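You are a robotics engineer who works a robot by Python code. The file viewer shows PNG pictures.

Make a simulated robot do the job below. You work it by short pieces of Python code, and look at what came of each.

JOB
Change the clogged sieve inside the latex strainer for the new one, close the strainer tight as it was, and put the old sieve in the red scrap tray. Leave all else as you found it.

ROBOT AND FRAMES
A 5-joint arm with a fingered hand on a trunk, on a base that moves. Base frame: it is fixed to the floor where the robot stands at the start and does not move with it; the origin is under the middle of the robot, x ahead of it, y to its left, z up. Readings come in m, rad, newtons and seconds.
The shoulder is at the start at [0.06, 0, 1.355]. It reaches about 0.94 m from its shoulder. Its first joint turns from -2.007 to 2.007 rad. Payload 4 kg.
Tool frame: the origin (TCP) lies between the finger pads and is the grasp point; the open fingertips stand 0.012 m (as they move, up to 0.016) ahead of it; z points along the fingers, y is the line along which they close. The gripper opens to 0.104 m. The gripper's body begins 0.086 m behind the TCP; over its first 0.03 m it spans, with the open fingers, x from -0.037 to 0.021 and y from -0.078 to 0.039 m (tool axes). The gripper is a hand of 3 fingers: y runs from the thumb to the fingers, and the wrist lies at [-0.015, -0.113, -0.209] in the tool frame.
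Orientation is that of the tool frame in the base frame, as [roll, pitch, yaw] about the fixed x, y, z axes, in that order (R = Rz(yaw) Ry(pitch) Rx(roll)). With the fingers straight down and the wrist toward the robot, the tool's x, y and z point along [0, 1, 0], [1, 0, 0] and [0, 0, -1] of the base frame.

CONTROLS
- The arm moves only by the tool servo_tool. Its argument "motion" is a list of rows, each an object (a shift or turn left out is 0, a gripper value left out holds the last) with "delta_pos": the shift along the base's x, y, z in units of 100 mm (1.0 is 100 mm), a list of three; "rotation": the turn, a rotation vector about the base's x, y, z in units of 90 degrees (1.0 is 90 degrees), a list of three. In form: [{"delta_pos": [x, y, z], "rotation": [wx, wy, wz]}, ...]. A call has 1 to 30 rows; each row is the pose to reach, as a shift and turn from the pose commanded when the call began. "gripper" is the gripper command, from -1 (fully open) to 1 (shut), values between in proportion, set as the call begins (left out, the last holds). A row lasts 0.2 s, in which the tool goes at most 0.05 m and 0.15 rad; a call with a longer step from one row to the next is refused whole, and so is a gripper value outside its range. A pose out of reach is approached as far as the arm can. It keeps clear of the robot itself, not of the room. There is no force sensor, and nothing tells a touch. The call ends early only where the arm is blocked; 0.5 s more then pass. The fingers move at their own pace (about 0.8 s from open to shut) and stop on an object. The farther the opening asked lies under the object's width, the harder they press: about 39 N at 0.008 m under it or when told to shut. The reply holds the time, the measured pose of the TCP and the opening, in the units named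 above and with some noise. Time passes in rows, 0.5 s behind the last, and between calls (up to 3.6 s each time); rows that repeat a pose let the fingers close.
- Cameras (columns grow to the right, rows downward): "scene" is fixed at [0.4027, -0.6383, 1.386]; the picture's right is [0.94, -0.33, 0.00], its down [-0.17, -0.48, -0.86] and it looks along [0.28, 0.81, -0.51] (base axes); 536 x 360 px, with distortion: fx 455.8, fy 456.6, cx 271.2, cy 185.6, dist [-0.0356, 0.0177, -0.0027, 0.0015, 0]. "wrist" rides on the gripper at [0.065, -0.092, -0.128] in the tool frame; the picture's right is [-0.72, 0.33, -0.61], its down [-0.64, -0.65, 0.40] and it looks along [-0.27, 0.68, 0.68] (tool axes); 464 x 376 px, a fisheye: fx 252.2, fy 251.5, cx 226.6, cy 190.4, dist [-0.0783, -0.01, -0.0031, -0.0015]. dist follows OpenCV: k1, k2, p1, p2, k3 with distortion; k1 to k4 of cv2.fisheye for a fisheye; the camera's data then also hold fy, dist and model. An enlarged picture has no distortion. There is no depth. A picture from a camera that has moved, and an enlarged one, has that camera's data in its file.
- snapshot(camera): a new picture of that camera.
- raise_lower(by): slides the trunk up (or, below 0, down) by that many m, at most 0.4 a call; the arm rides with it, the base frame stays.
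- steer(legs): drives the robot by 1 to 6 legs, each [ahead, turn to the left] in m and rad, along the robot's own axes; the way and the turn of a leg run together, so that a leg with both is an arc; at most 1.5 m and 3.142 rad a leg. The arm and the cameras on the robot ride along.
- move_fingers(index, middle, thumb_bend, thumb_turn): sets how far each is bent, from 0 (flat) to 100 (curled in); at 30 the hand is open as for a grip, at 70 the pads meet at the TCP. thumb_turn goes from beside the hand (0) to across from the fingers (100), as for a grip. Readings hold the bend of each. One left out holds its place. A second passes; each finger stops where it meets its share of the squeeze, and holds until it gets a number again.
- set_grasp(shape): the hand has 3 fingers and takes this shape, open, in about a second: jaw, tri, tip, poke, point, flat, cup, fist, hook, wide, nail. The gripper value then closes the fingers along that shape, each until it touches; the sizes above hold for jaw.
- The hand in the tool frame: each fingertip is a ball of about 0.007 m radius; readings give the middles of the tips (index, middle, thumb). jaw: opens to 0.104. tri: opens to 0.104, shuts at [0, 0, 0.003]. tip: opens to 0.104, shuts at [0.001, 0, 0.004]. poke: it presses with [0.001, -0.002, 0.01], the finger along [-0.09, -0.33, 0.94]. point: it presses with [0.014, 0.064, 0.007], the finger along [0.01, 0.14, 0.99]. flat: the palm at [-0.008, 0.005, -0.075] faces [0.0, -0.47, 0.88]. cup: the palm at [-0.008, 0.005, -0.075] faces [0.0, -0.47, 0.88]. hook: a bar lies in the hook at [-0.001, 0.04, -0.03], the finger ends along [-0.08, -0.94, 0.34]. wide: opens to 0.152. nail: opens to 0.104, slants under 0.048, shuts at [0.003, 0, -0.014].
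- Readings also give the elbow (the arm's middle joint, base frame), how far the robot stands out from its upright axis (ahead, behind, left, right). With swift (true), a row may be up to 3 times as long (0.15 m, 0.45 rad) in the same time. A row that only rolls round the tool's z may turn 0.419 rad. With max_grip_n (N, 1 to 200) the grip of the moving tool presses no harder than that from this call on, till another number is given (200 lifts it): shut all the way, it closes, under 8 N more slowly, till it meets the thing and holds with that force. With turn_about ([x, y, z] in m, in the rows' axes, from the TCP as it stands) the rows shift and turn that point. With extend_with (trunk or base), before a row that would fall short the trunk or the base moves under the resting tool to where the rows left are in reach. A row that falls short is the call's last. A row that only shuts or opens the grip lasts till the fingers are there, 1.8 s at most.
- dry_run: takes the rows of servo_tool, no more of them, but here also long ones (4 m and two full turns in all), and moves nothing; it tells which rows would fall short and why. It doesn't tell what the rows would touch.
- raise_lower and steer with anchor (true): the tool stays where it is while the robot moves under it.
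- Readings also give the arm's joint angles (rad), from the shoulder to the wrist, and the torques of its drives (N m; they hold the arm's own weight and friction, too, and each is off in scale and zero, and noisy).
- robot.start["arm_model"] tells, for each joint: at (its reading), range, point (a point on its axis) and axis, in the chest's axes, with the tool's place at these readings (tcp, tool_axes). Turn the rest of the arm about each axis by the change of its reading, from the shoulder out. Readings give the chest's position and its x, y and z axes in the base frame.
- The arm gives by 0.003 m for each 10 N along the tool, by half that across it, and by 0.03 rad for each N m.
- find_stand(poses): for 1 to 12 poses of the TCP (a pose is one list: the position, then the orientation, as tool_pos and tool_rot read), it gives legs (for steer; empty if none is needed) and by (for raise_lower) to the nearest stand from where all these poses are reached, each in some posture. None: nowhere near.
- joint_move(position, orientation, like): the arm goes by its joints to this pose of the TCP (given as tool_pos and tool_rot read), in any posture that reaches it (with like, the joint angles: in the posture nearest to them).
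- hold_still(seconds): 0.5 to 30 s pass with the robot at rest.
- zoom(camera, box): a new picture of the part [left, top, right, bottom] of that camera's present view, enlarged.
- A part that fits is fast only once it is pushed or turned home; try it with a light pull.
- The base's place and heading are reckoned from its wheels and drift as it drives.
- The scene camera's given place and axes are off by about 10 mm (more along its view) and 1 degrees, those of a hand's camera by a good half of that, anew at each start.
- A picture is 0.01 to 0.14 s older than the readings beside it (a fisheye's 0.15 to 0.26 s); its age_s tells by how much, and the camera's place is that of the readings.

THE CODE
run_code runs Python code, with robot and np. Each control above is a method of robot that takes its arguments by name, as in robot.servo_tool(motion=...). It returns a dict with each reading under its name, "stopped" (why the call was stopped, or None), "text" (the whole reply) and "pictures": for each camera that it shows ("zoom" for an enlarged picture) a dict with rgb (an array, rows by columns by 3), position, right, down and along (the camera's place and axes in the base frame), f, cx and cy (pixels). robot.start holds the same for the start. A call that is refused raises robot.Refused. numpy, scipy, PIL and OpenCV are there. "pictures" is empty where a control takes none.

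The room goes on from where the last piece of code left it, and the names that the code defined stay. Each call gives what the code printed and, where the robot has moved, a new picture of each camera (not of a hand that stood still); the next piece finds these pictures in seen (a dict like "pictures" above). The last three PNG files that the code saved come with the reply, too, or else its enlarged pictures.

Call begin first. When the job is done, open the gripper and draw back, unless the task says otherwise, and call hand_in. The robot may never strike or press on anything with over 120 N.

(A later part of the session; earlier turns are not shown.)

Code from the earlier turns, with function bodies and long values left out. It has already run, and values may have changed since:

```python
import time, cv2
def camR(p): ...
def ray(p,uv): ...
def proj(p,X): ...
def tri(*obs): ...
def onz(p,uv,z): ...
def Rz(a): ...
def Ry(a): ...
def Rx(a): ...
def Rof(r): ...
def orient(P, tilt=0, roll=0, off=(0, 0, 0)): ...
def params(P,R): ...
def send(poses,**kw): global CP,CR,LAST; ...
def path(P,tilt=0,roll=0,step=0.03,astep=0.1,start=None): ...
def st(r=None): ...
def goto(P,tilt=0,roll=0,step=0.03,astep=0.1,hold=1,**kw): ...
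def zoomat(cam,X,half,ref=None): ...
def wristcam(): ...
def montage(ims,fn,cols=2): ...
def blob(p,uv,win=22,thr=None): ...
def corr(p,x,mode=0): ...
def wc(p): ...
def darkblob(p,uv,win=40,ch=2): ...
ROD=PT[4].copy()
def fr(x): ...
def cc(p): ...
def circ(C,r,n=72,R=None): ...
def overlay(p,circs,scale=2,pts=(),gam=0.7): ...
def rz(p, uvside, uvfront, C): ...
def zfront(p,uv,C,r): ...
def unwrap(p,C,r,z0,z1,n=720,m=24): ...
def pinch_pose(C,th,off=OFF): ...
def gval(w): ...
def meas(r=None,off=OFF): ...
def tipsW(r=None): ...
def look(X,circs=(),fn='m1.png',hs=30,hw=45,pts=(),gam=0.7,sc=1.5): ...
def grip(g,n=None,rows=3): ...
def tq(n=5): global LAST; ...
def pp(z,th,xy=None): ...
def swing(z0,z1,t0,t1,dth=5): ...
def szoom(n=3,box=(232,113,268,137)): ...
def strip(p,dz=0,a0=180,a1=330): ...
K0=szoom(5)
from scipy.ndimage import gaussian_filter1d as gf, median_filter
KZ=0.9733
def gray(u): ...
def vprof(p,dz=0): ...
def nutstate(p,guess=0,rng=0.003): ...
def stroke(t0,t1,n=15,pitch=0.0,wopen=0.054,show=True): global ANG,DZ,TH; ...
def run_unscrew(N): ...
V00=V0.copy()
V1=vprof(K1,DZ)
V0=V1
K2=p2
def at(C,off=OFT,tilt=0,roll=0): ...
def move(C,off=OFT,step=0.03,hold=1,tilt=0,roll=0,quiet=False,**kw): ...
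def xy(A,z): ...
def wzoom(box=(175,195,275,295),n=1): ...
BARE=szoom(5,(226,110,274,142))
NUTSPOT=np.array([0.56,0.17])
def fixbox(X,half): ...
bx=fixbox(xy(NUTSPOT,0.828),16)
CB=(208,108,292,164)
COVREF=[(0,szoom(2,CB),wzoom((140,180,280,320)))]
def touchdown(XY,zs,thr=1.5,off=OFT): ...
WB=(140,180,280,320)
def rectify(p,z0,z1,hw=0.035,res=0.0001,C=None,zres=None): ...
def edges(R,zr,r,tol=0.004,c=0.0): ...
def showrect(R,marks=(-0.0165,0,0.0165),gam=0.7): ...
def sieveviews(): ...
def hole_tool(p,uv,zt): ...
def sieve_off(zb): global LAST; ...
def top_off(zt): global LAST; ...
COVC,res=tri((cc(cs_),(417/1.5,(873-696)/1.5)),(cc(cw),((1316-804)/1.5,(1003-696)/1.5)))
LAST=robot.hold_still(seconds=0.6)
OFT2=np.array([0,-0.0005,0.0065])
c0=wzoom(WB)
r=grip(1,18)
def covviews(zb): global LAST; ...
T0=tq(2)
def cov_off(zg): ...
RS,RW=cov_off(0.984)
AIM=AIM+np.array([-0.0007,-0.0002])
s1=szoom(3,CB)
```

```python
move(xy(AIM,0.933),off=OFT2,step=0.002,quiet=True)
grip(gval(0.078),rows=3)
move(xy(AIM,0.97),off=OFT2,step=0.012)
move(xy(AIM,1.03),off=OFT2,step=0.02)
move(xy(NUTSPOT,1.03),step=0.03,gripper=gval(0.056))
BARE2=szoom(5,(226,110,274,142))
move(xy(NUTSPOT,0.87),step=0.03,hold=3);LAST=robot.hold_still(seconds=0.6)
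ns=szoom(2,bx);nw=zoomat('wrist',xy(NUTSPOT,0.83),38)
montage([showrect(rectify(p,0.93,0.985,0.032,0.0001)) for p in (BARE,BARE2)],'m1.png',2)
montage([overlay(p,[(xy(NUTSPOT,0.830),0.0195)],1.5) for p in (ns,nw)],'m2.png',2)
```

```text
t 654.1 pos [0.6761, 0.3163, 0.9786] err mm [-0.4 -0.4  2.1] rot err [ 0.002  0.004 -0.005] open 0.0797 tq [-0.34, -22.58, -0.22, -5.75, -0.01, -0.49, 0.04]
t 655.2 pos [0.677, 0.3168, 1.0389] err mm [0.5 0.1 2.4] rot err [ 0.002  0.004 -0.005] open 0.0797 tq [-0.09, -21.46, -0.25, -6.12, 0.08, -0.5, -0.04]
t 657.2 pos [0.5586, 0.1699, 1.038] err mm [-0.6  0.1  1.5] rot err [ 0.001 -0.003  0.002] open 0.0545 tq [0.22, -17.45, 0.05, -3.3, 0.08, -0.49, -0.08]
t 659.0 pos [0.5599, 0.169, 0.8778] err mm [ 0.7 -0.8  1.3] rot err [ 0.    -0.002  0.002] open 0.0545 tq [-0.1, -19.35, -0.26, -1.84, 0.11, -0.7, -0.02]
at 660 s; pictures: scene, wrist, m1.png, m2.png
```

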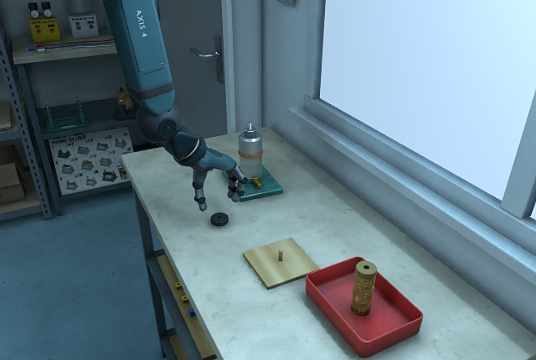

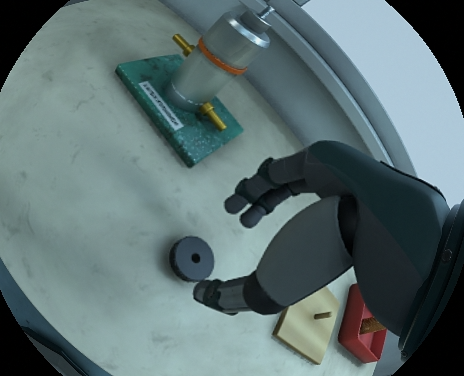

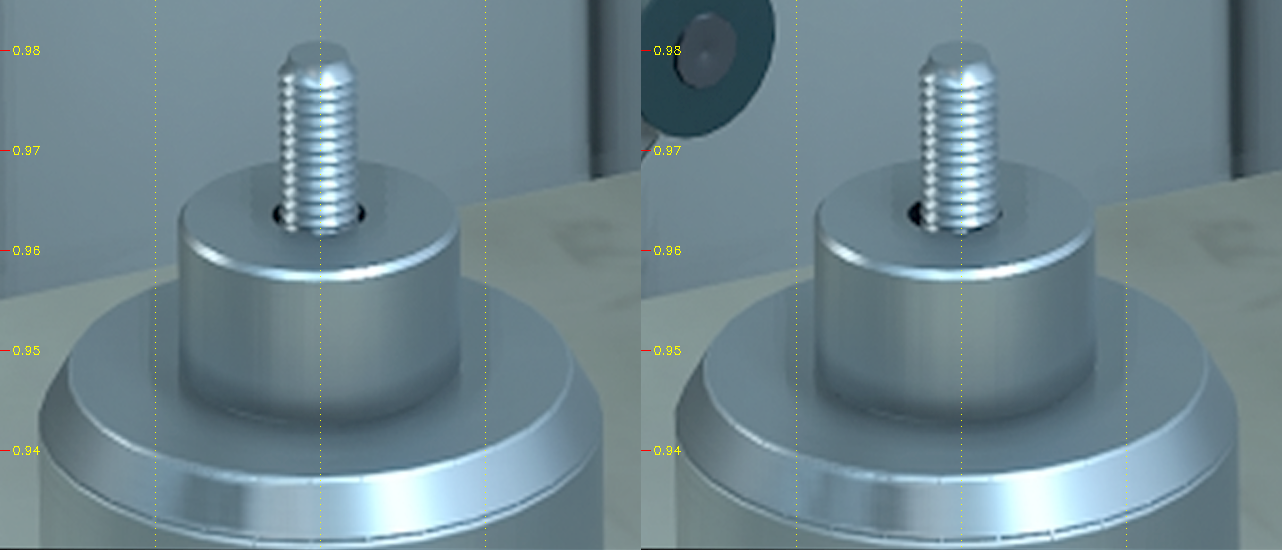

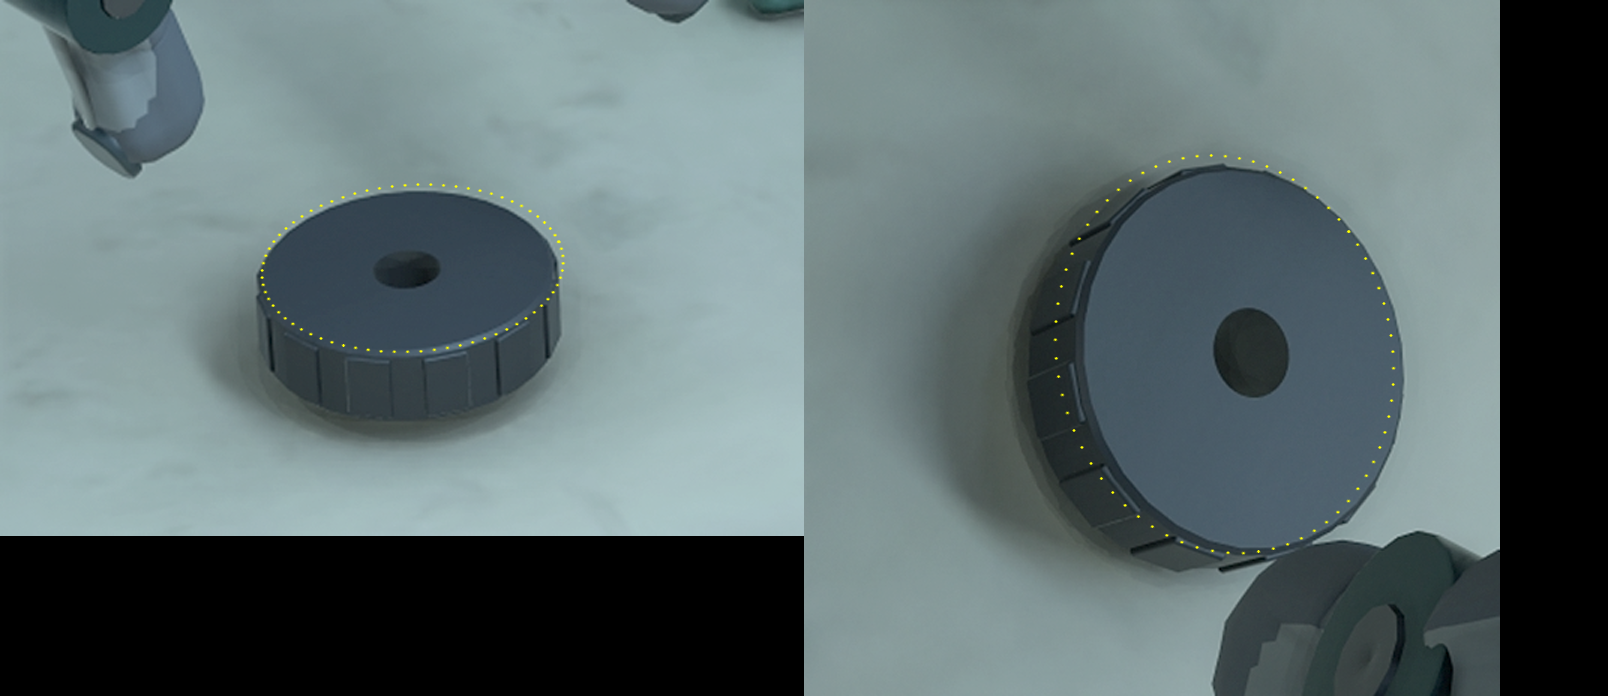

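```python
NUTC,res=tri((cc(ns),(407/1.5,270/1.5)),(cc(nw),((1251-804)/1.5,353/1.5)));print(NUTC,res)
move(xy(NUTC,0.84),off=OFT2,step=0.01)
move(xy(NUTC,0.8265),off=OFT2,step=0.005,hold=2);print(tq(1))
r=grip(1,10);st();print(r['fingertips'],tq(1))
g0=szoom(1,bx)
move(xy(NUTC,0.85),off=OFT2,step=0.005)
g1=szoom(1,bx)
move(xy(NUTC,1.02),off=OFT2,step=0.025)
AIM=ROD[:2]+np.array([0.001,0.001])
move(xy(AIM,1.02),off=OFT2,step=0.02)
move(xy(AIM,0.997),off=OFT2,step=0.005,hold=2)
def nut_off(zg):
    global LAST
    LAST=robot.hold_still(seconds=0.6)
    s1=szoom(3,(226,106,274,138));w=wzoom((165,195,265,295),2)
    RS=rectify(s1,0.95,1.016,0.034,0.0001);RW=rectify(w,0.915,1.03,0.034,0.0001,zres=0.000175)
    return RS,RW
RS,RW=nut_off(0.997)
montage([showrect(x,marks=(-0.0195,0,0.0195),gam=0.6) for x in (RS,RW)],'m1.png',2)
montage([overlay(p,[],1) for p in (g0,g1)],'m2.png',2)
```

```text
[0.5595 0.1684 0.8311] [0.0007, 0.0007]
t 661.1 pos [0.5595, 0.1687, 0.8477] err mm [-0.5  0.1  1.2] rot err [-0.001 -0.002  0.003] open 0.0545 tq [-0.41, -19.69, 0.07, -2.25, 0.03, -0.51, 0.05]
t 662.2 pos [0.5597, 0.1688, 0.8344] err mm [-0.3  0.2  1.4] rot err [-0.001 -0.002  0.003] open 0.0545 tq [0.15, -19.79, -0.44, -1.79, 0.05, -0.7, -0.03]
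[ -0.14 -19.83  -2.01  -0.56   0.03]
t 664.6 pos [0.5598, 0.1689, 0.8347] err mm [-0.2  0.3  1.7] rot err [-0.001 -0.002  0.003] open 0.0308 tq [0.28, -19.04, -0.43, -2.61, 0.04, -0.58, -0.03]
[[0.0092, 0.0221, 0.0039], [-0.0093, 0.021, 0.0023], [0.0, -0.0242, 0.0031]] [ -0.4  -19.84  -1.82  -0.54  -0.03]
t 666.6 pos [0.5597, 0.1682, 0.8572] err mm [-0.3 -0.4  0.7] rot err [-0.001 -0.002  0.003] open 0.0298 tq [-0.68, -19.52, -0.21, -1.87, 0.01, -0.59, -0.05]
t 668.7 pos [0.5606, 0.1687, 1.0267] err mm [0.6 0.1 0.2] rot err [-0.001 -0.002  0.003] open 0.0298 tq [0.53, -17.0, -0.17, -3.46, 0.03, -0.48, -0.01]
t 671.2 pos [0.6748, 0.3161, 1.0291] err mm [0.1 0.8 2.6] rot err [ 0.002 -0.001 -0.004] open 0.0308 tq [0.08, -22.03, -0.36, -6.02, 0.04, -0.61, 0.01]
t 672.6 pos [0.674, 0.3152, 1.0038] err mm [-0.7 -0.1  0.3] rot err [ 0.002 -0.001 -0.004] open 0.0308 tq [0.2, -23.14, -0.54, -5.53, 0.06, -0.71, -0.05]
at 673 s; pictures: scene, wrist, m1.png, m2.png
```

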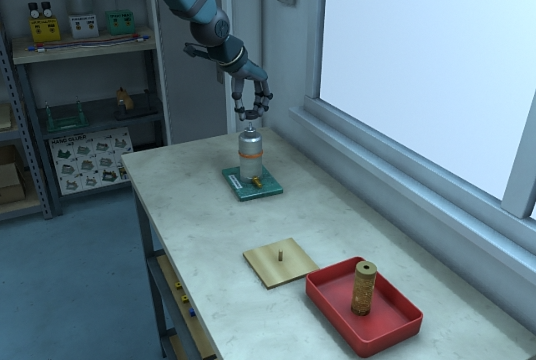

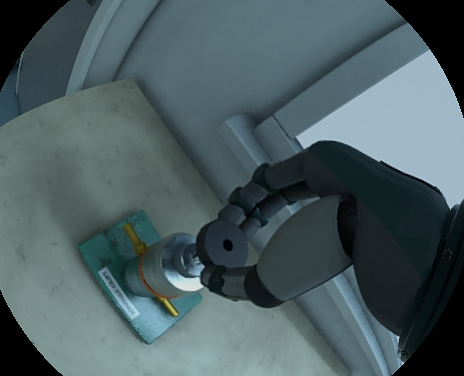

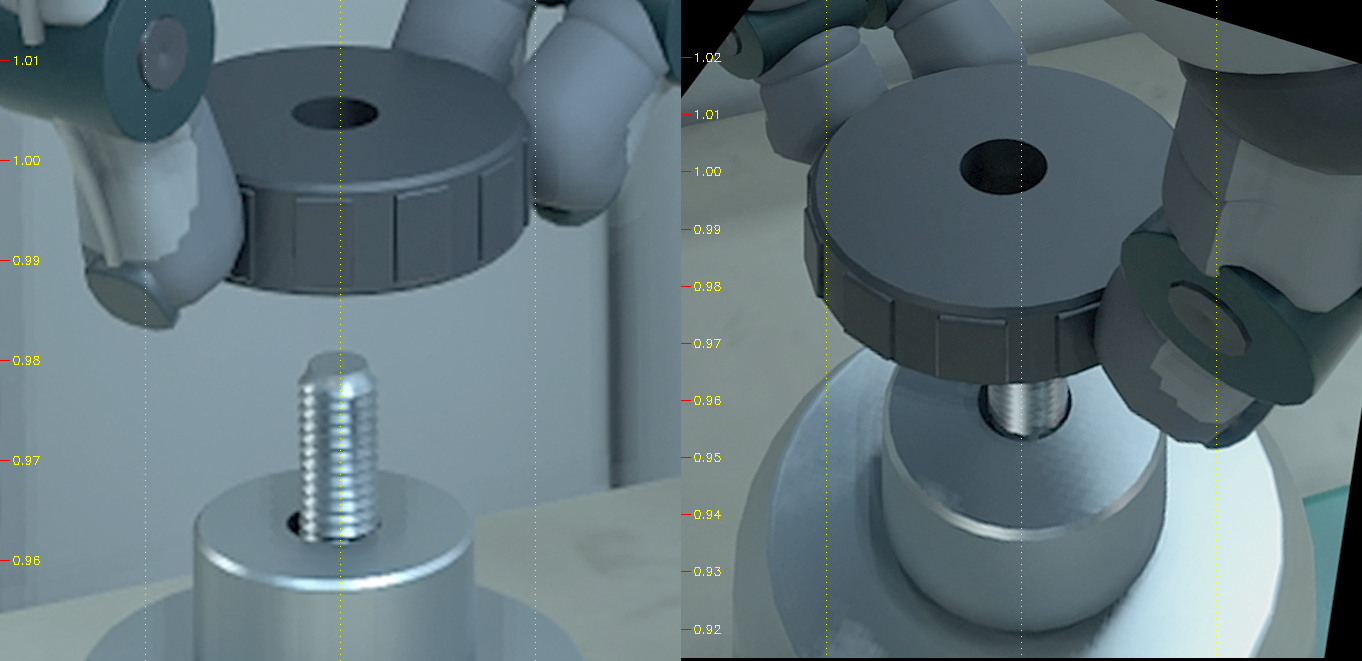

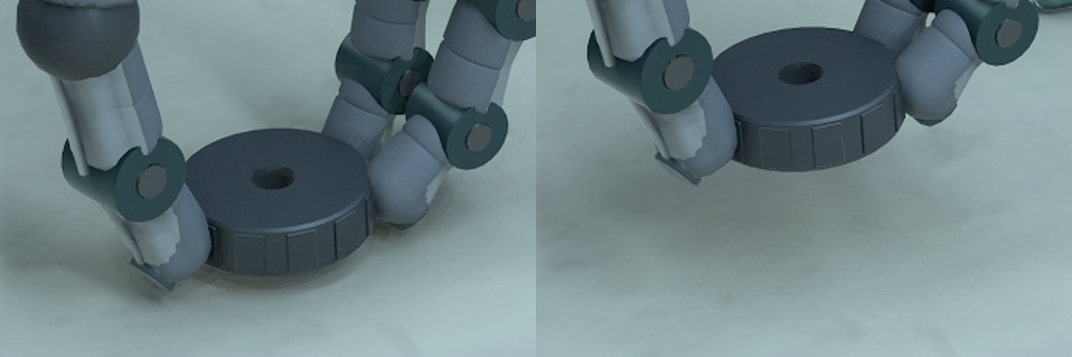

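```python
def hole_u(R,zt,dzw):
    im,us,zs,e=R;g=gray(im);mz=np.abs(zs-zt)<dzw;mu=np.abs(us)<0.009;s=gf(gf(g[np.ix_(mz,mu)],2,axis=0),2,axis=1)
    m=(s<(np.percentile(s,70)+np.percentile(s,5))/2).astype(np.uint8);n,l,stt,cen=cv2.connectedComponentsWithStats(m);k=1+np.argmax(stt[1:,4])
    return (us[mu][0]+(stt[k,0]+(stt[k,2]-1)/2)*(us[1]-us[0]))*1000,stt[k,2]*(us[1]-us[0])*1000,zs[mz][int(cen[k][1])]
def nut_d(zg):
    RS,RW=nut_off(zg)
    hs=hole_u(RS,zg+0.007,0.004);hw=hole_u(RW,zg+0.005,0.009);nk=edges(RW,(0.945,0.952),0.0141,0.003)
    a=hs[0]+0.22;b=hw[0]-(nk[0]+0.25)
    d=np.linalg.solve(np.array([RS[3],RW[3]]),[a,b]);print(np.round(hs,3),np.round(hw,3),np.round(nk,2),'-> xy',d.round(2));return d/1000,RS,RW
AIM=AIM+np.array([-0.0004,-0.0024])
for i in range(4):
    move(xy(AIM,0.992),off=OFT2,step=0.003,hold=2)
    d,RS,RW=nut_d(0.992)
    if np.linalg.norm(d)<0.0006: break
    AIM=AIM-0.7*d
montage([showrect(x,marks=(-0.0195,0,0.0195),gam=0.6) for x in (RS,RW)],'m1.png',2)
```

```text
t 674.1 pos [0.6744, 0.3128, 1.0002] err mm [ 0.1 -0.1  1.7] rot err [ 0.002 -0.001 -0.003] open 0.0308 tq [-0.17, -22.44, -0.27, -5.61, 0.03, -0.62, 0.01]
[-0.2    8.7    0.999] [0.3   8.7   0.998] [-0.4 14.1] -> xy [-0.11 -0.44]
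at 675 s; pictures: scene, wrist, m1.png
```

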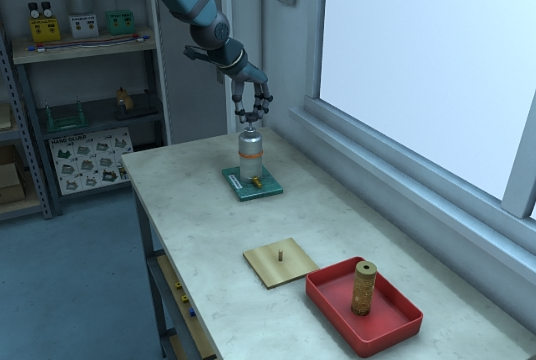

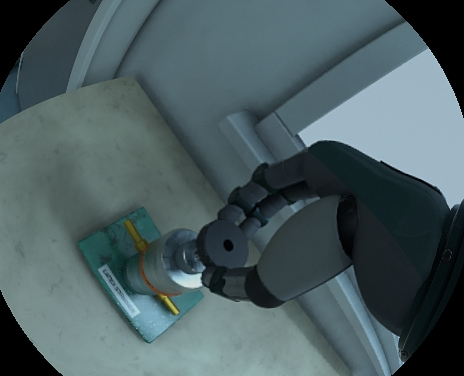

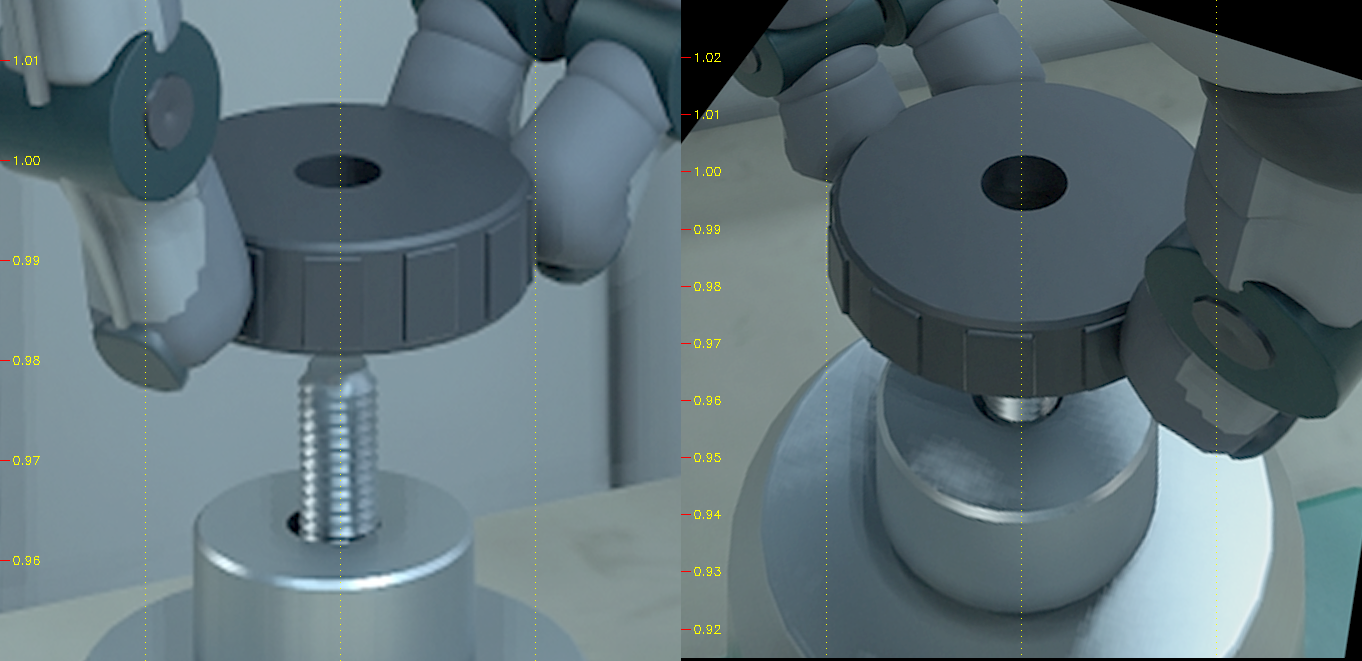

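```python
AIM=AIM+np.array([0.0001,0.0003])
T0=tq(2);print(T0)
for z in (0.989,0.9865,0.984,0.981,0.979,0.9775,0.976,0.975):
    move(xy(AIM,z),off=OFT2,step=0.002,quiet=True);T=tq(2);p=szoom(2);print(z,meas(off=OFT2).round(4),T,np.round(nutstate(p,z-0.9708,0.003),4))
    if T[1]-T0[1]>1.5: print('load');break
montage([overlay(q,[],1) for q in (p,K2)],'m1.png',2)
```

```text
[  0.09  -22.41   -5.605  -0.625  -0.045]
0.989 [0.6737 0.3129 0.9901] [  0.035 -22.595  -5.82   -0.64    0.015] [  0.0177 270.6667   0.8036]
0.9865 [0.6751 0.3121 0.9879] [  0.035 -23.17   -6.     -0.78    0.005] [  0.0148 272.8333   0.7547]
0.984 [0.674  0.3112 0.9853] [ -0.2   -22.565  -5.75   -0.64    0.01 ] [  0.012  272.6667   0.8226]
0.981 [0.6752 0.3138 0.9831] [  0.025 -22.85   -5.6    -0.67   -0.01 ] [  0.0097 272.8333   0.7883]
0.979 [0.6741 0.313  0.9806] [ -0.03  -22.715  -5.675  -0.65    0.02 ] [  0.0062 271.8333   0.8825]
0.9775 [0.6744 0.3116 0.9798] [  0.315 -23.965  -6.28   -0.96    0.005] [  0.0051 270.6667   0.9799]
0.976 [0.6742 0.3123 0.9787] [  0.34  -21.665  -5.26   -0.395  -0.025] [  0.0051 270.6667   0.9276]
0.975 [0.6742 0.3123 0.9785] [ -0.28  -20.825  -4.9    -0.31   -0.06 ] [  0.0051 270.6667   0.9282]
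load
at 689 s; pictures: scene, wrist, m1.png
```

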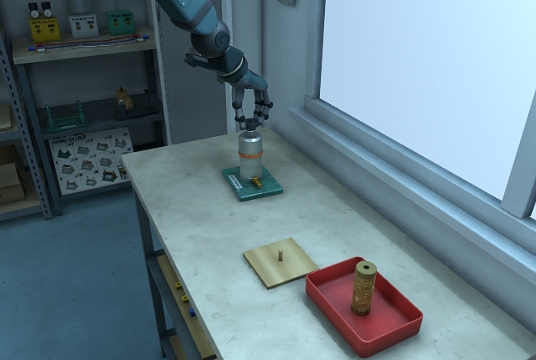

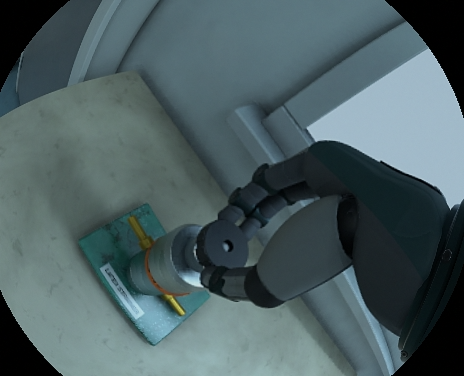

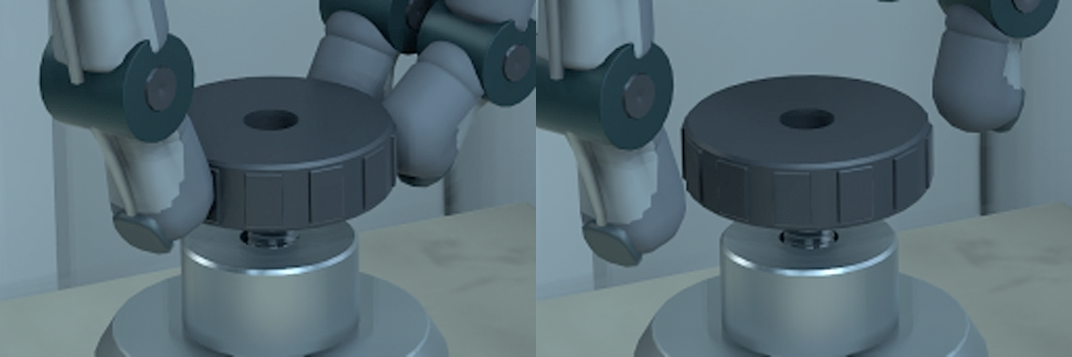

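```python
move(xy(AIM,0.977),off=OFT2,step=0.002,quiet=True)
grip(gval(0.058),rows=3)
p=szoom();print(nutstate(p,0.005))
move(xy(ROD,1.04),off=OFT2,step=0.015)
LAST=robot.set_grasp(shape='tip');grip(gval(0.058),rows=2)
DZ,ph,_=nutstate(szoom(),0.005);ANG=1440+((ph-271.3+15)%30-15);print(DZ,ANG)
P,R=pp(KZ+DZ+0.015,0);goto(P,step=0.015)
P,R=pp(KZ+DZ,0);goto(P,step=0.006);TH=0
PS=[stroke(10,-10,n=10,pitch=0.016) for i in range(4)]
montage([overlay(p,[],1) for p in PS],'m1.png',2)
```

```text
(np.float64(0.00506832041187077), np.float64(270.6666666666667), np.float64(0.9118327593657245))
t 692.8 pos [0.6731, 0.3153, 1.0487] err mm [-0.6  1.   2.2] rot err [ 0.002 -0.001 -0.003] open 0.0574 tq [-0.24, -21.83, -0.38, -6.34, -0.05, -0.46, 0.02]
0.005072544780509521 1439.3666666666668
t 696.2 pos [0.6737, 0.3127, 0.9996] err mm [ 0.2 -0.7  0.7] rot err [ 0.002 -0.001 -0.002] open 0.0577 tq [0.11, -22.4, -0.31, -5.4, 0.08, -0.59, -0.03]
t 697.0 pos [0.6734, 0.315, 0.9853] err mm [-0.1  1.6  1.4] rot err [ 0.002  0.    -0.002] open 0.0577 tq [0.12, -22.53, -0.4, -5.74, 0.06, -0.66, -0.01]
t 701.8 ang 1423.5 slip 4.2 dz 5.01 mm (0.89) open 0.0329 0.0311 tq [ -0.25 -22.88  -0.73   0.  ] [ -0.08 -19.45  -0.33   0.04]
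t 707.7 ang 1405.5 slip 2.0 dz 4.93 mm (0.89) open 0.0318 0.0317 tq [ -0.1  -21.95  -0.39  -0.01] [  1.17 -20.59  -0.08   0.04]
t 713.3 ang 1388.7 slip 3.2 dz 4.90 mm (0.92) open 0.0318 0.0312 tq [ -0.49 -22.08  -0.1   -0.01] [  0.2  -21.19  -0.07   0.04]
t 719.0 ang 1370.7 slip 2.0 dz 4.82 mm (0.89) open 0.0332 0.0325 tq [  0.06 -22.7   -0.66   0.  ] [  0.96 -22.78  -0.57   0.01]
at 719 s; pictures: scene, wrist, m1.png
```

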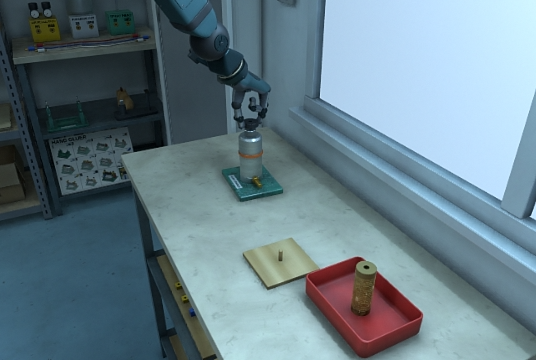

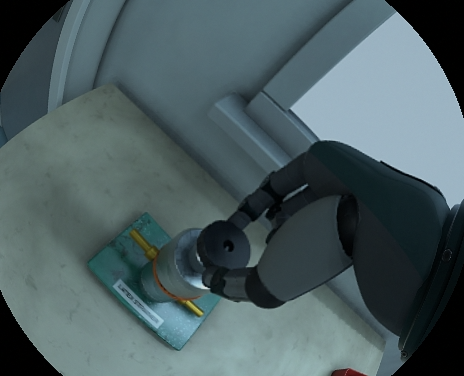

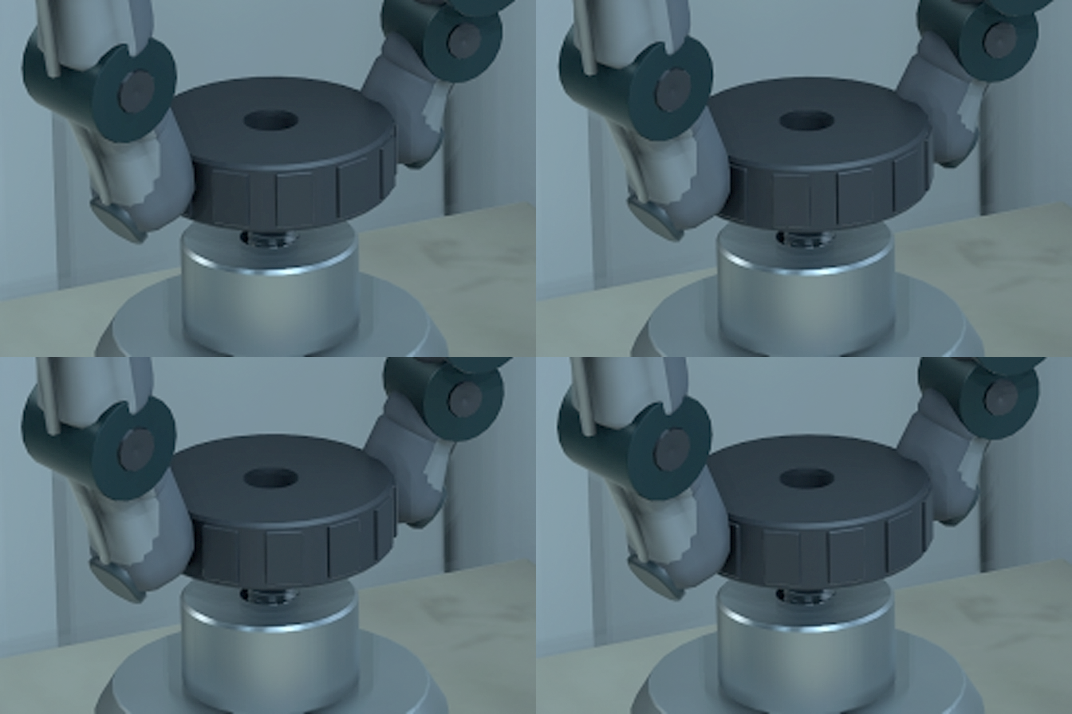

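```python
def run_screw(N,stop=110):
    global V0
    PS=[]
    for i in range(N):
        if ANG<stop: break
        V0=V1 if DZ>0.003 else V00
        d0,a0=DZ,ANG
        PS.append(stroke(27,-27,n=12,pitch=0.004))
        if abs((DZ-d0)-((ANG-a0)/360*0.00125))>0.0003 or a0-ANG<40: print('deviates');break
    montage([overlay(p,[],1) for p in PS[-4:]],'m1.png',2)
run_screw(13)
```

```text
t 727.7 ang 1321.0 slip 4.3 dz 4.62 mm (0.84) open 0.0322 0.0312 tq [  0.43 -22.49  -0.35  -0.08] [  1.47 -20.4   -0.35  -0.09]
t 736.6 ang 1268.4 slip 1.3 dz 4.44 mm (0.82) open 0.0324 0.0315 tq [ -0.3  -22.24  -0.47   0.02] [  1.67 -20.11  -0.22  -0.08]
t 745.8 ang 1218.4 slip 4.0 dz 4.26 mm (0.83) open 0.0313 0.0303 tq [ -0.15 -21.25  -0.21  -0.03] [ -1.44 -20.66  -0.25   0.  ]
t 754.6 ang 1168.2 slip 3.8 dz 4.06 mm (0.85) open 0.0298 0.0279 tq [  0.25 -21.5   -0.1   -0.02] [  0.07 -19.01   0.27  -0.07]
t 763.7 ang 1116.4 slip 2.2 dz 3.89 mm (0.86) open 0.0307 0.0301 tq [ -0.5  -23.04  -0.59  -0.02] [  1.53 -19.85  -0.04  -0.04]
t 772.5 ang 1060.9 slip -1.5 dz 3.70 mm (0.88) open 0.0313 0.0319 tq [  0.55 -21.92  -0.52   0.  ] [  1.27 -19.78   0.21  -0.06]
t 781.4 ang 1014.7 slip 7.8 dz 3.53 mm (0.89) open 0.0334 0.0317 tq [ -0.88 -22.22  -0.55   0.07] [ -0.12 -20.48  -0.21  -0.12]
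t 790.6 ang 962.7 slip 2.0 dz 3.34 mm (0.91) open 0.0303 0.0297 tq [  0.45 -22.23  -0.13   0.01] [  1.54 -18.86  -0.14   0.  ]
t 799.3 ang 907.7 slip -1.0 dz 3.16 mm (0.92) open 0.033 0.03 tq [ -0.61 -22.02  -0.57  -0.03] [  1.84 -19.88  -0.22  -0.03]
t 808.4 ang 856.7 slip 3.0 dz 2.97 mm (0.92) open 0.031 0.03 tq [ -0.67 -22.74  -0.57   0.03] [ -0.64 -20.18  -0.2   -0.04]
t 817.4 ang 808.0 slip 5.3 dz 2.75 mm (0.57) open 0.0303 0.0305 tq [  0.58 -22.48  -0.29  -0.07] [  0.2  -20.47  -0.17  -0.03]
t 826.7 ang 754.9 slip 0.8 dz 2.58 mm (0.61) open 0.0303 0.03 tq [  0.04 -22.15  -0.14  -0.08] [  0.65 -19.54  -0.05  -0.02]
t 835.5 ang 700.9 slip 0.0 dz 2.41 mm (0.61) open 0.0336 0.0331 tq [ -0.55 -22.34  -0.65   0.01] [  1.22 -21.63  -0.48  -0.07]
at 836 s; pictures: scene, wrist, m1.png
```

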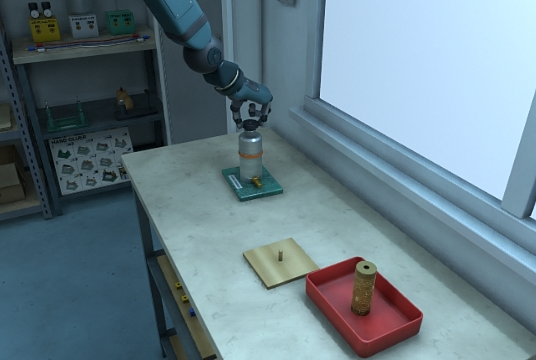

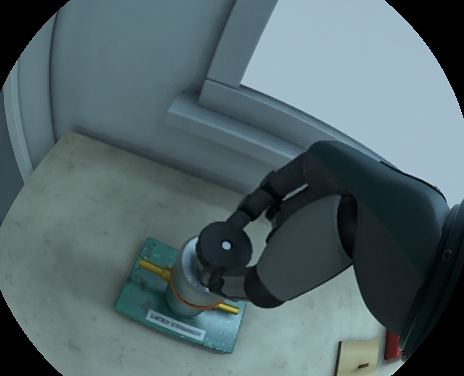

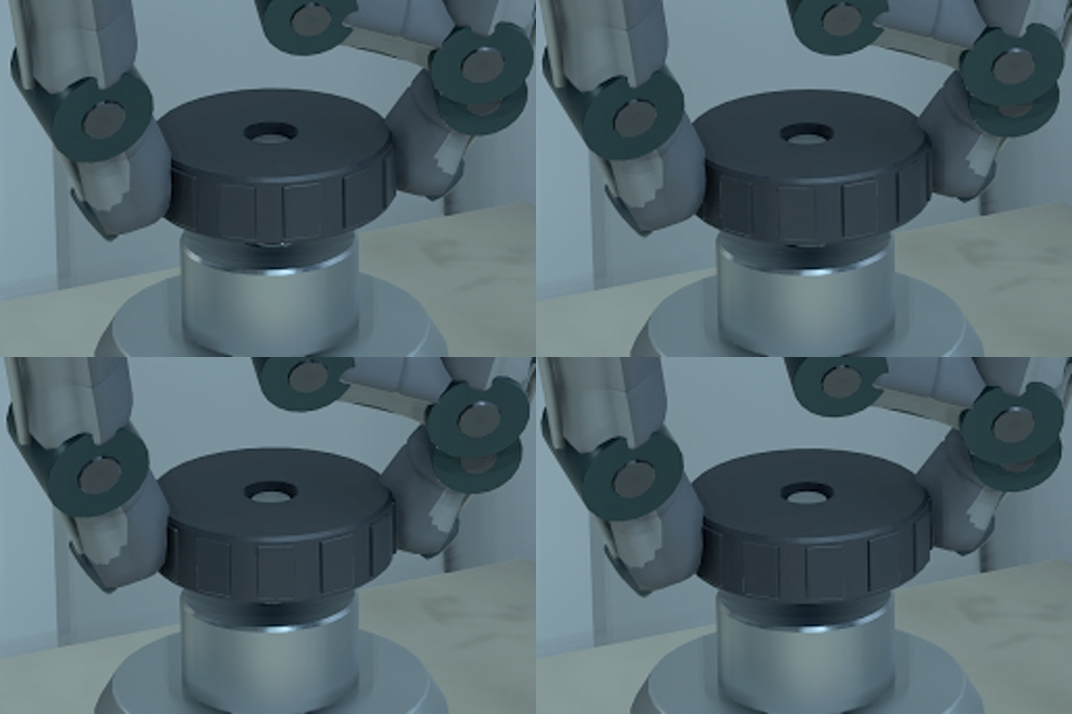

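```python
run_screw(13,stop=110)
```

```text
t 844.0 ang 650.5 slip 3.7 dz 2.20 mm (0.67) open 0.0294 0.0305 tq [ -0.42 -21.13  -0.15   0.01] [ -1.7  -20.59  -0.15  -0.02]
t 853.1 ang 601.4 slip 4.8 dz 2.04 mm (0.72) open 0.0303 0.0301 tq [  0.23 -22.49  -0.41  -0.03] [ -0.57 -19.52  -0.05   0.06]
t 861.9 ang 547.4 slip 0.0 dz 1.86 mm (0.76) open 0.031 0.0305 tq [  0.11 -22.36  -0.44   0.02] [  1.35 -19.49   0.07  -0.12]
t 870.8 ang 493.0 slip -0.3 dz 1.67 mm (0.78) open 0.0324 0.0324 tq [ -0.22 -22.02  -0.28   0.  ] [  0.02 -20.73   0.03  -0.1 ]
t 879.7 ang 447.5 slip 8.5 dz 1.48 mm (0.83) open 0.0322 0.031 tq [ -0.28 -21.96  -0.36   0.04] [  0.51 -20.53  -0.07  -0.14]
t 888.4 ang 395.4 slip 1.8 dz 1.31 mm (0.83) open 0.0299 0.03 tq [  0.11 -22.09  -0.44  -0.04] [  1.27 -18.68   0.35  -0.11]
t 897.2 ang 341.5 slip 0.2 dz 1.12 mm (0.89) open 0.0321 0.0299 tq [ -0.18 -22.06  -0.54  -0.05] [  1.37 -20.39  -0.06  -0.05]
t 906.4 ang 295.4 slip 7.8 dz 0.93 mm (0.93) open 0.0311 0.0312 tq [ -0.64 -21.71  -0.44  -0.08] [  0.25 -19.78  -0.06  -0.1 ]
t 915.0 ang 243.9 slip 2.5 dz 0.77 mm (0.90) open 0.0304 0.0294 tq [ -0.13 -22.76  -0.47  -0.02] [  0.98 -20.01  -0.28  -0.02]
t 923.7 ang 189.7 slip -0.2 dz 0.58 mm (0.90) open 0.0305 0.0302 tq [ -0.16 -22.95  -0.69   0.04] [  1.22 -20.82  -0.07  -0.18]
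t 932.5 ang 138.2 slip 2.5 dz 0.41 mm (0.89) open 0.0307 0.0305 tq [ -0.48 -21.29  -0.32   0.04] [ -1.81 -20.68  -0.45   0.08]
t 941.5 ang 90.0 slip 5.8 dz 0.26 mm (0.86) open 0.0302 0.0307 tq [  0.01 -21.34  -0.23  -0.06] [  0.98 -19.95  -0.33  -0.06]
at 942 s; pictures: scene, wrist, m1.png
```

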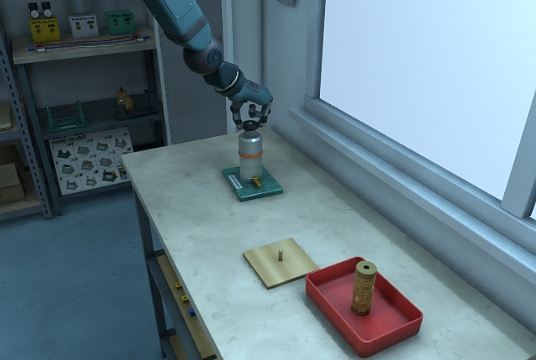

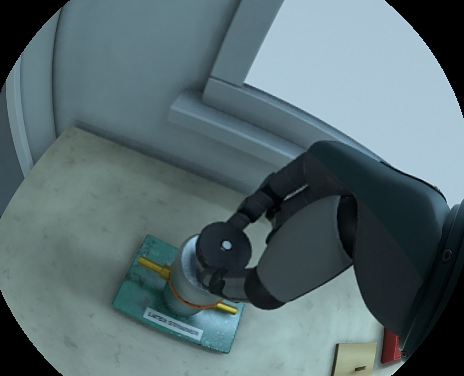

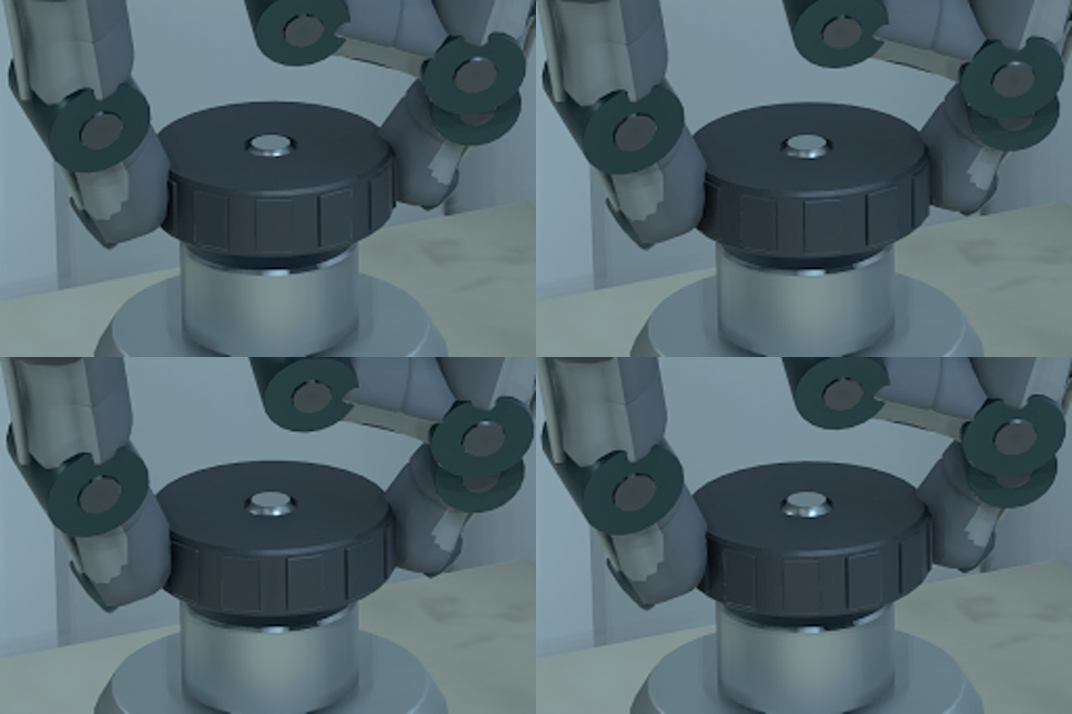

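```python
V0=V00;PS=[]
for i in range(6):
    a0=ANG
    PS.append(stroke(11,-11,n=15,pitch=0.003))
    if a0-ANG<14 or ANG<-3: break
montage([strip(p) for p in [K0]+PS],'m2.png',1)
montage([overlay(p,[],1) for p in [K0,PS[-1]]],'m1.png',2)
```

```text
t 948.4 ang 72.4 slip 4.3 dz 0.24 mm (0.96) open 0.032 0.0318 tq [ -0.74 -22.31  -0.47   0.04] [  1.34 -21.96  -0.37  -0.01]
t 954.6 ang 50.7 slip 0.3 dz 0.17 mm (0.91) open 0.0328 0.0293 tq [ -0.12 -23.45  -0.7   -0.04] [  1.04 -21.3   -0.23   0.  ]
t 960.8 ang 30.0 slip 1.3 dz 0.12 mm (0.92) open 0.0329 0.0322 tq [ -0.5  -23.06  -0.59   0.01] [  2.48 -23.28  -0.57  -0.01]
t 966.9 ang 16.5 slip 8.5 dz 0.10 mm (0.93) open 0.03 0.0298 tq [  0.22 -21.91  -0.34  -0.03] [  0.04 -21.97  -0.49   0.11]
at 967 s; pictures: scene, wrist, m2.png, m1.png
```

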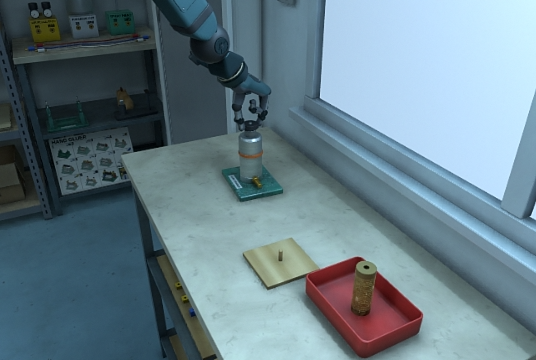

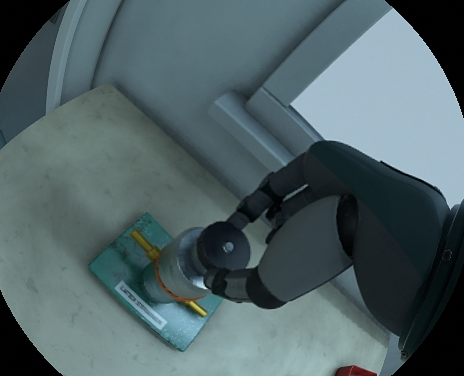

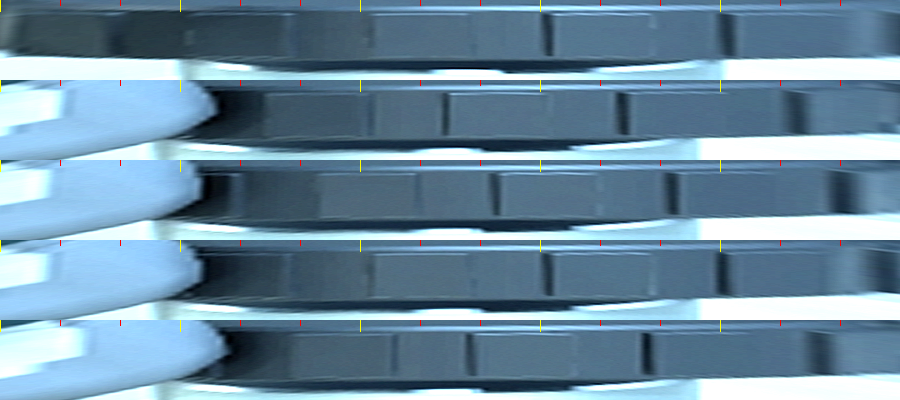

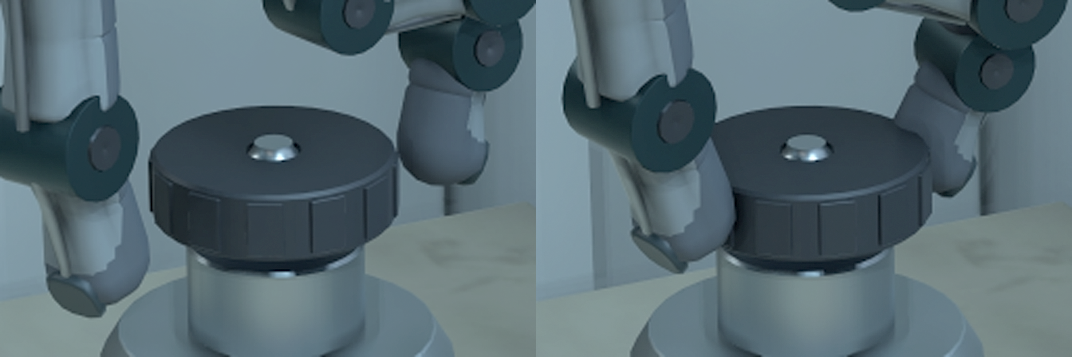

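```python
def fine(t0,t1,n=200,dth=3,stop=None):
    global TH,ANG,DZ
    grip(gval(0.054),rows=1)
    p=szoom();dz,ph,sc=nutstate(p,0);ANG=ANG+((ph-271.3)-ANG+15)%30-15;print('released: ang %.1f dz %.2f'%(ANG,dz*1000))
    ps=swing(KZ,KZ,TH,t0,5);send(ps+[ps[-1]])
    r=grip(1,n,rows=3);TH=t0;print('gripped',r['opening'],r['fingertips'][0],r['fingertips'][2],tq(2))
    SS=[]
    for th in np.arange(t0-dth,t1-0.01,-dth):
        r=send([pp(KZ,th)]*2);TH=th;p=szoom();dz,ph,sc=nutstate(p,0);ANG=ANG+((ph-271.3)-ANG+15)%30-15;SS.append(strip(p))
        print(th,'ang %.1f dz %.2f'%(ANG,dz*1000),r['opening'],r['fingertips'][0],r['fingertips'][2],tq(2))
        if stop is not None and ANG<stop: break
    montage([strip(K0)]+SS,'m2.png',1);montage([overlay(q,[],1) for q in [K0,p]],'m1.png',2)
fine(12,-15,stop=-3)
```

```text
released: ang 16.9 dz 0.10
gripped 0.0241 [-0.0005, 0.0208, 0.0031] [-0.0019, -0.0225, 0.0023] [ -0.86  -24.105  -6.935  -1.      0.11 ]
9.0 ang 16.0 dz 0.11 0.0242 [0.0005, 0.0212, 0.004] [-0.002, -0.0239, 0.0033] [ -0.39  -24.485  -7.11   -1.04    0.18 ]
6.0 ang 11.9 dz 0.11 0.0236 [0.0005, 0.0212, 0.004] [-0.0002, -0.0238, 0.0025] [  0.12  -24.695  -6.935  -1.095   0.155]
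3.0 ang 8.5 dz 0.10 0.0236 [0.0005, 0.0212, 0.004] [-0.0002, -0.0238, 0.0025] [  0.455 -24.725  -6.985  -1.08    0.13 ]
0.0 ang 6.2 dz 0.09 0.0239 [0.0005, 0.0212, 0.004] [-0.0002, -0.0238, 0.0025] [  0.25  -24.865  -6.905  -1.205   0.15 ]
-3.0 ang 3.0 dz 0.07 0.0237 [-0.001, 0.0212, 0.0044] [-0.0002, -0.0238, 0.0025] [  0.455 -24.63   -7.085  -1.135   0.215]
-6.0 ang 0.2 dz 0.06 0.0237 [-0.001, 0.0212, 0.0044] [-0.0002, -0.0238, 0.0025] [  0.55  -24.83   -7.125  -1.145   0.12 ]
-9.0 ang -2.5 dz 0.05 0.0237 [-0.0003, 0.0216, 0.0044] [-0.0002, -0.0238, 0.0025] [  0.925 -24.945  -6.88   -1.19    0.145]
-12.0 ang -4.6 dz 0.05 0.0237 [-0.0003, 0.0216, 0.0044] [-0.0009, -0.0228, 0.0027] [  0.585 -24.01   -6.59   -0.89    0.145]
at 986 s; pictures: scene, wrist, m2.png, m1.png
```

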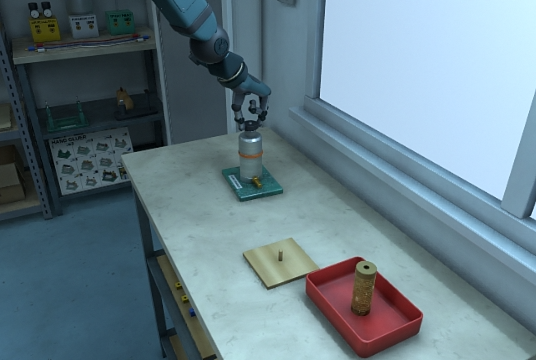

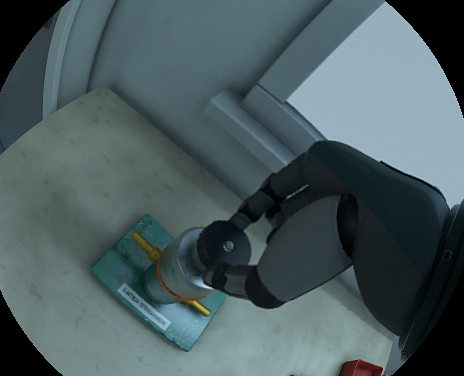

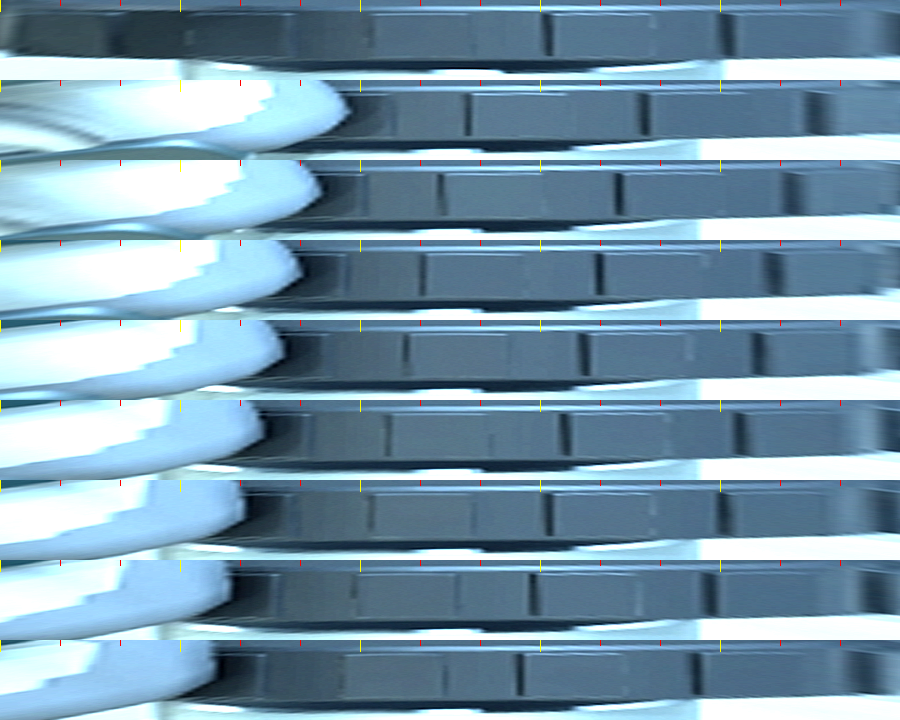

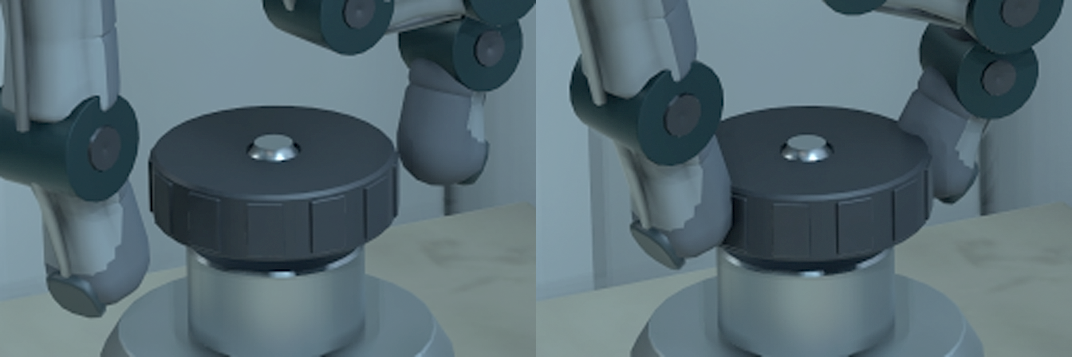

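```python
def fine(t0,t1,n=200,dth=2.5,maxlag=7):
    global TH,ANG,DZ
    grip(gval(0.054),rows=1)
    p=szoom();dz,ph,sc=nutstate(p,0);ANG=ANG+((ph-271.3)-ANG+15)%30-15;print('released: ang %.1f dz %.2f'%(ANG,dz*1000));A0=ANG
    ps=swing(KZ,KZ,TH,t0,5);send(ps+[ps[-1]])
    r=grip(1,n,rows=3);TH=t0;print('gripped',r['opening'],r['fingertips'][0],r['fingertips'][2],tq(3))
    SS=[]
    for th in np.arange(t0-dth,t1-0.01,-dth):
        r=send([pp(KZ,th)]*2);TH=th;p=szoom();dz,ph,sc=nutstate(p,0);ANG=ANG+((ph-271.3)-ANG+15)%30-15;SS.append(strip(p))
        lag=(t0-th)-(A0-ANG)
        print(th,'ang %.1f lag %.1f dz %.2f'%(ANG,lag,dz*1000),r['opening'],r['fingertips'][0],r['fingertips'][2],tq(3))
        if lag>maxlag: break
    montage([strip(K0)]+SS,'m2.png',1);montage([overlay(q,[],1) for q in [K0,p]],'m1.png',2)
fine(10,-12)
```

```text
released: ang -3.6 dz 0.04
gripped 0.026 [-0.0014, 0.022, 0.0052] [-0.001, -0.0235, 0.0025] [ -2.2467 -23.27    -6.1333  -0.72     0.1167]
7.5 ang -3.8 lag 2.3 dz 0.06 0.0257 [-0.0014, 0.022, 0.0052] [-0.0021, -0.0232, 0.0023] [ -2.7067 -23.7233  -6.6167  -0.9133   0.2267]
5.0 ang -4.6 lag 4.0 dz 0.07 0.0255 [0.0, 0.0218, 0.0039] [-0.0034, -0.023, 0.0016] [ -2.57   -22.5267  -6.18    -0.7467   0.29  ]
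2.5 ang -6.5 lag 4.7 dz 0.07 0.0254 [-0.001, 0.0216, 0.0036] [0.0013, -0.0236, 0.0028] [ -1.4367 -22.8767  -6.3933  -0.9367   0.2267]
0.0 ang -6.5 lag 7.2 dz 0.07 0.0255 [-0.001, 0.0216, 0.0036] [-0.0016, -0.0235, 0.0018] [  0.5133 -23.2633  -6.4667  -1.07     0.1367]
at 1002 s; pictures: scene, wrist, m2.png, m1.png
```

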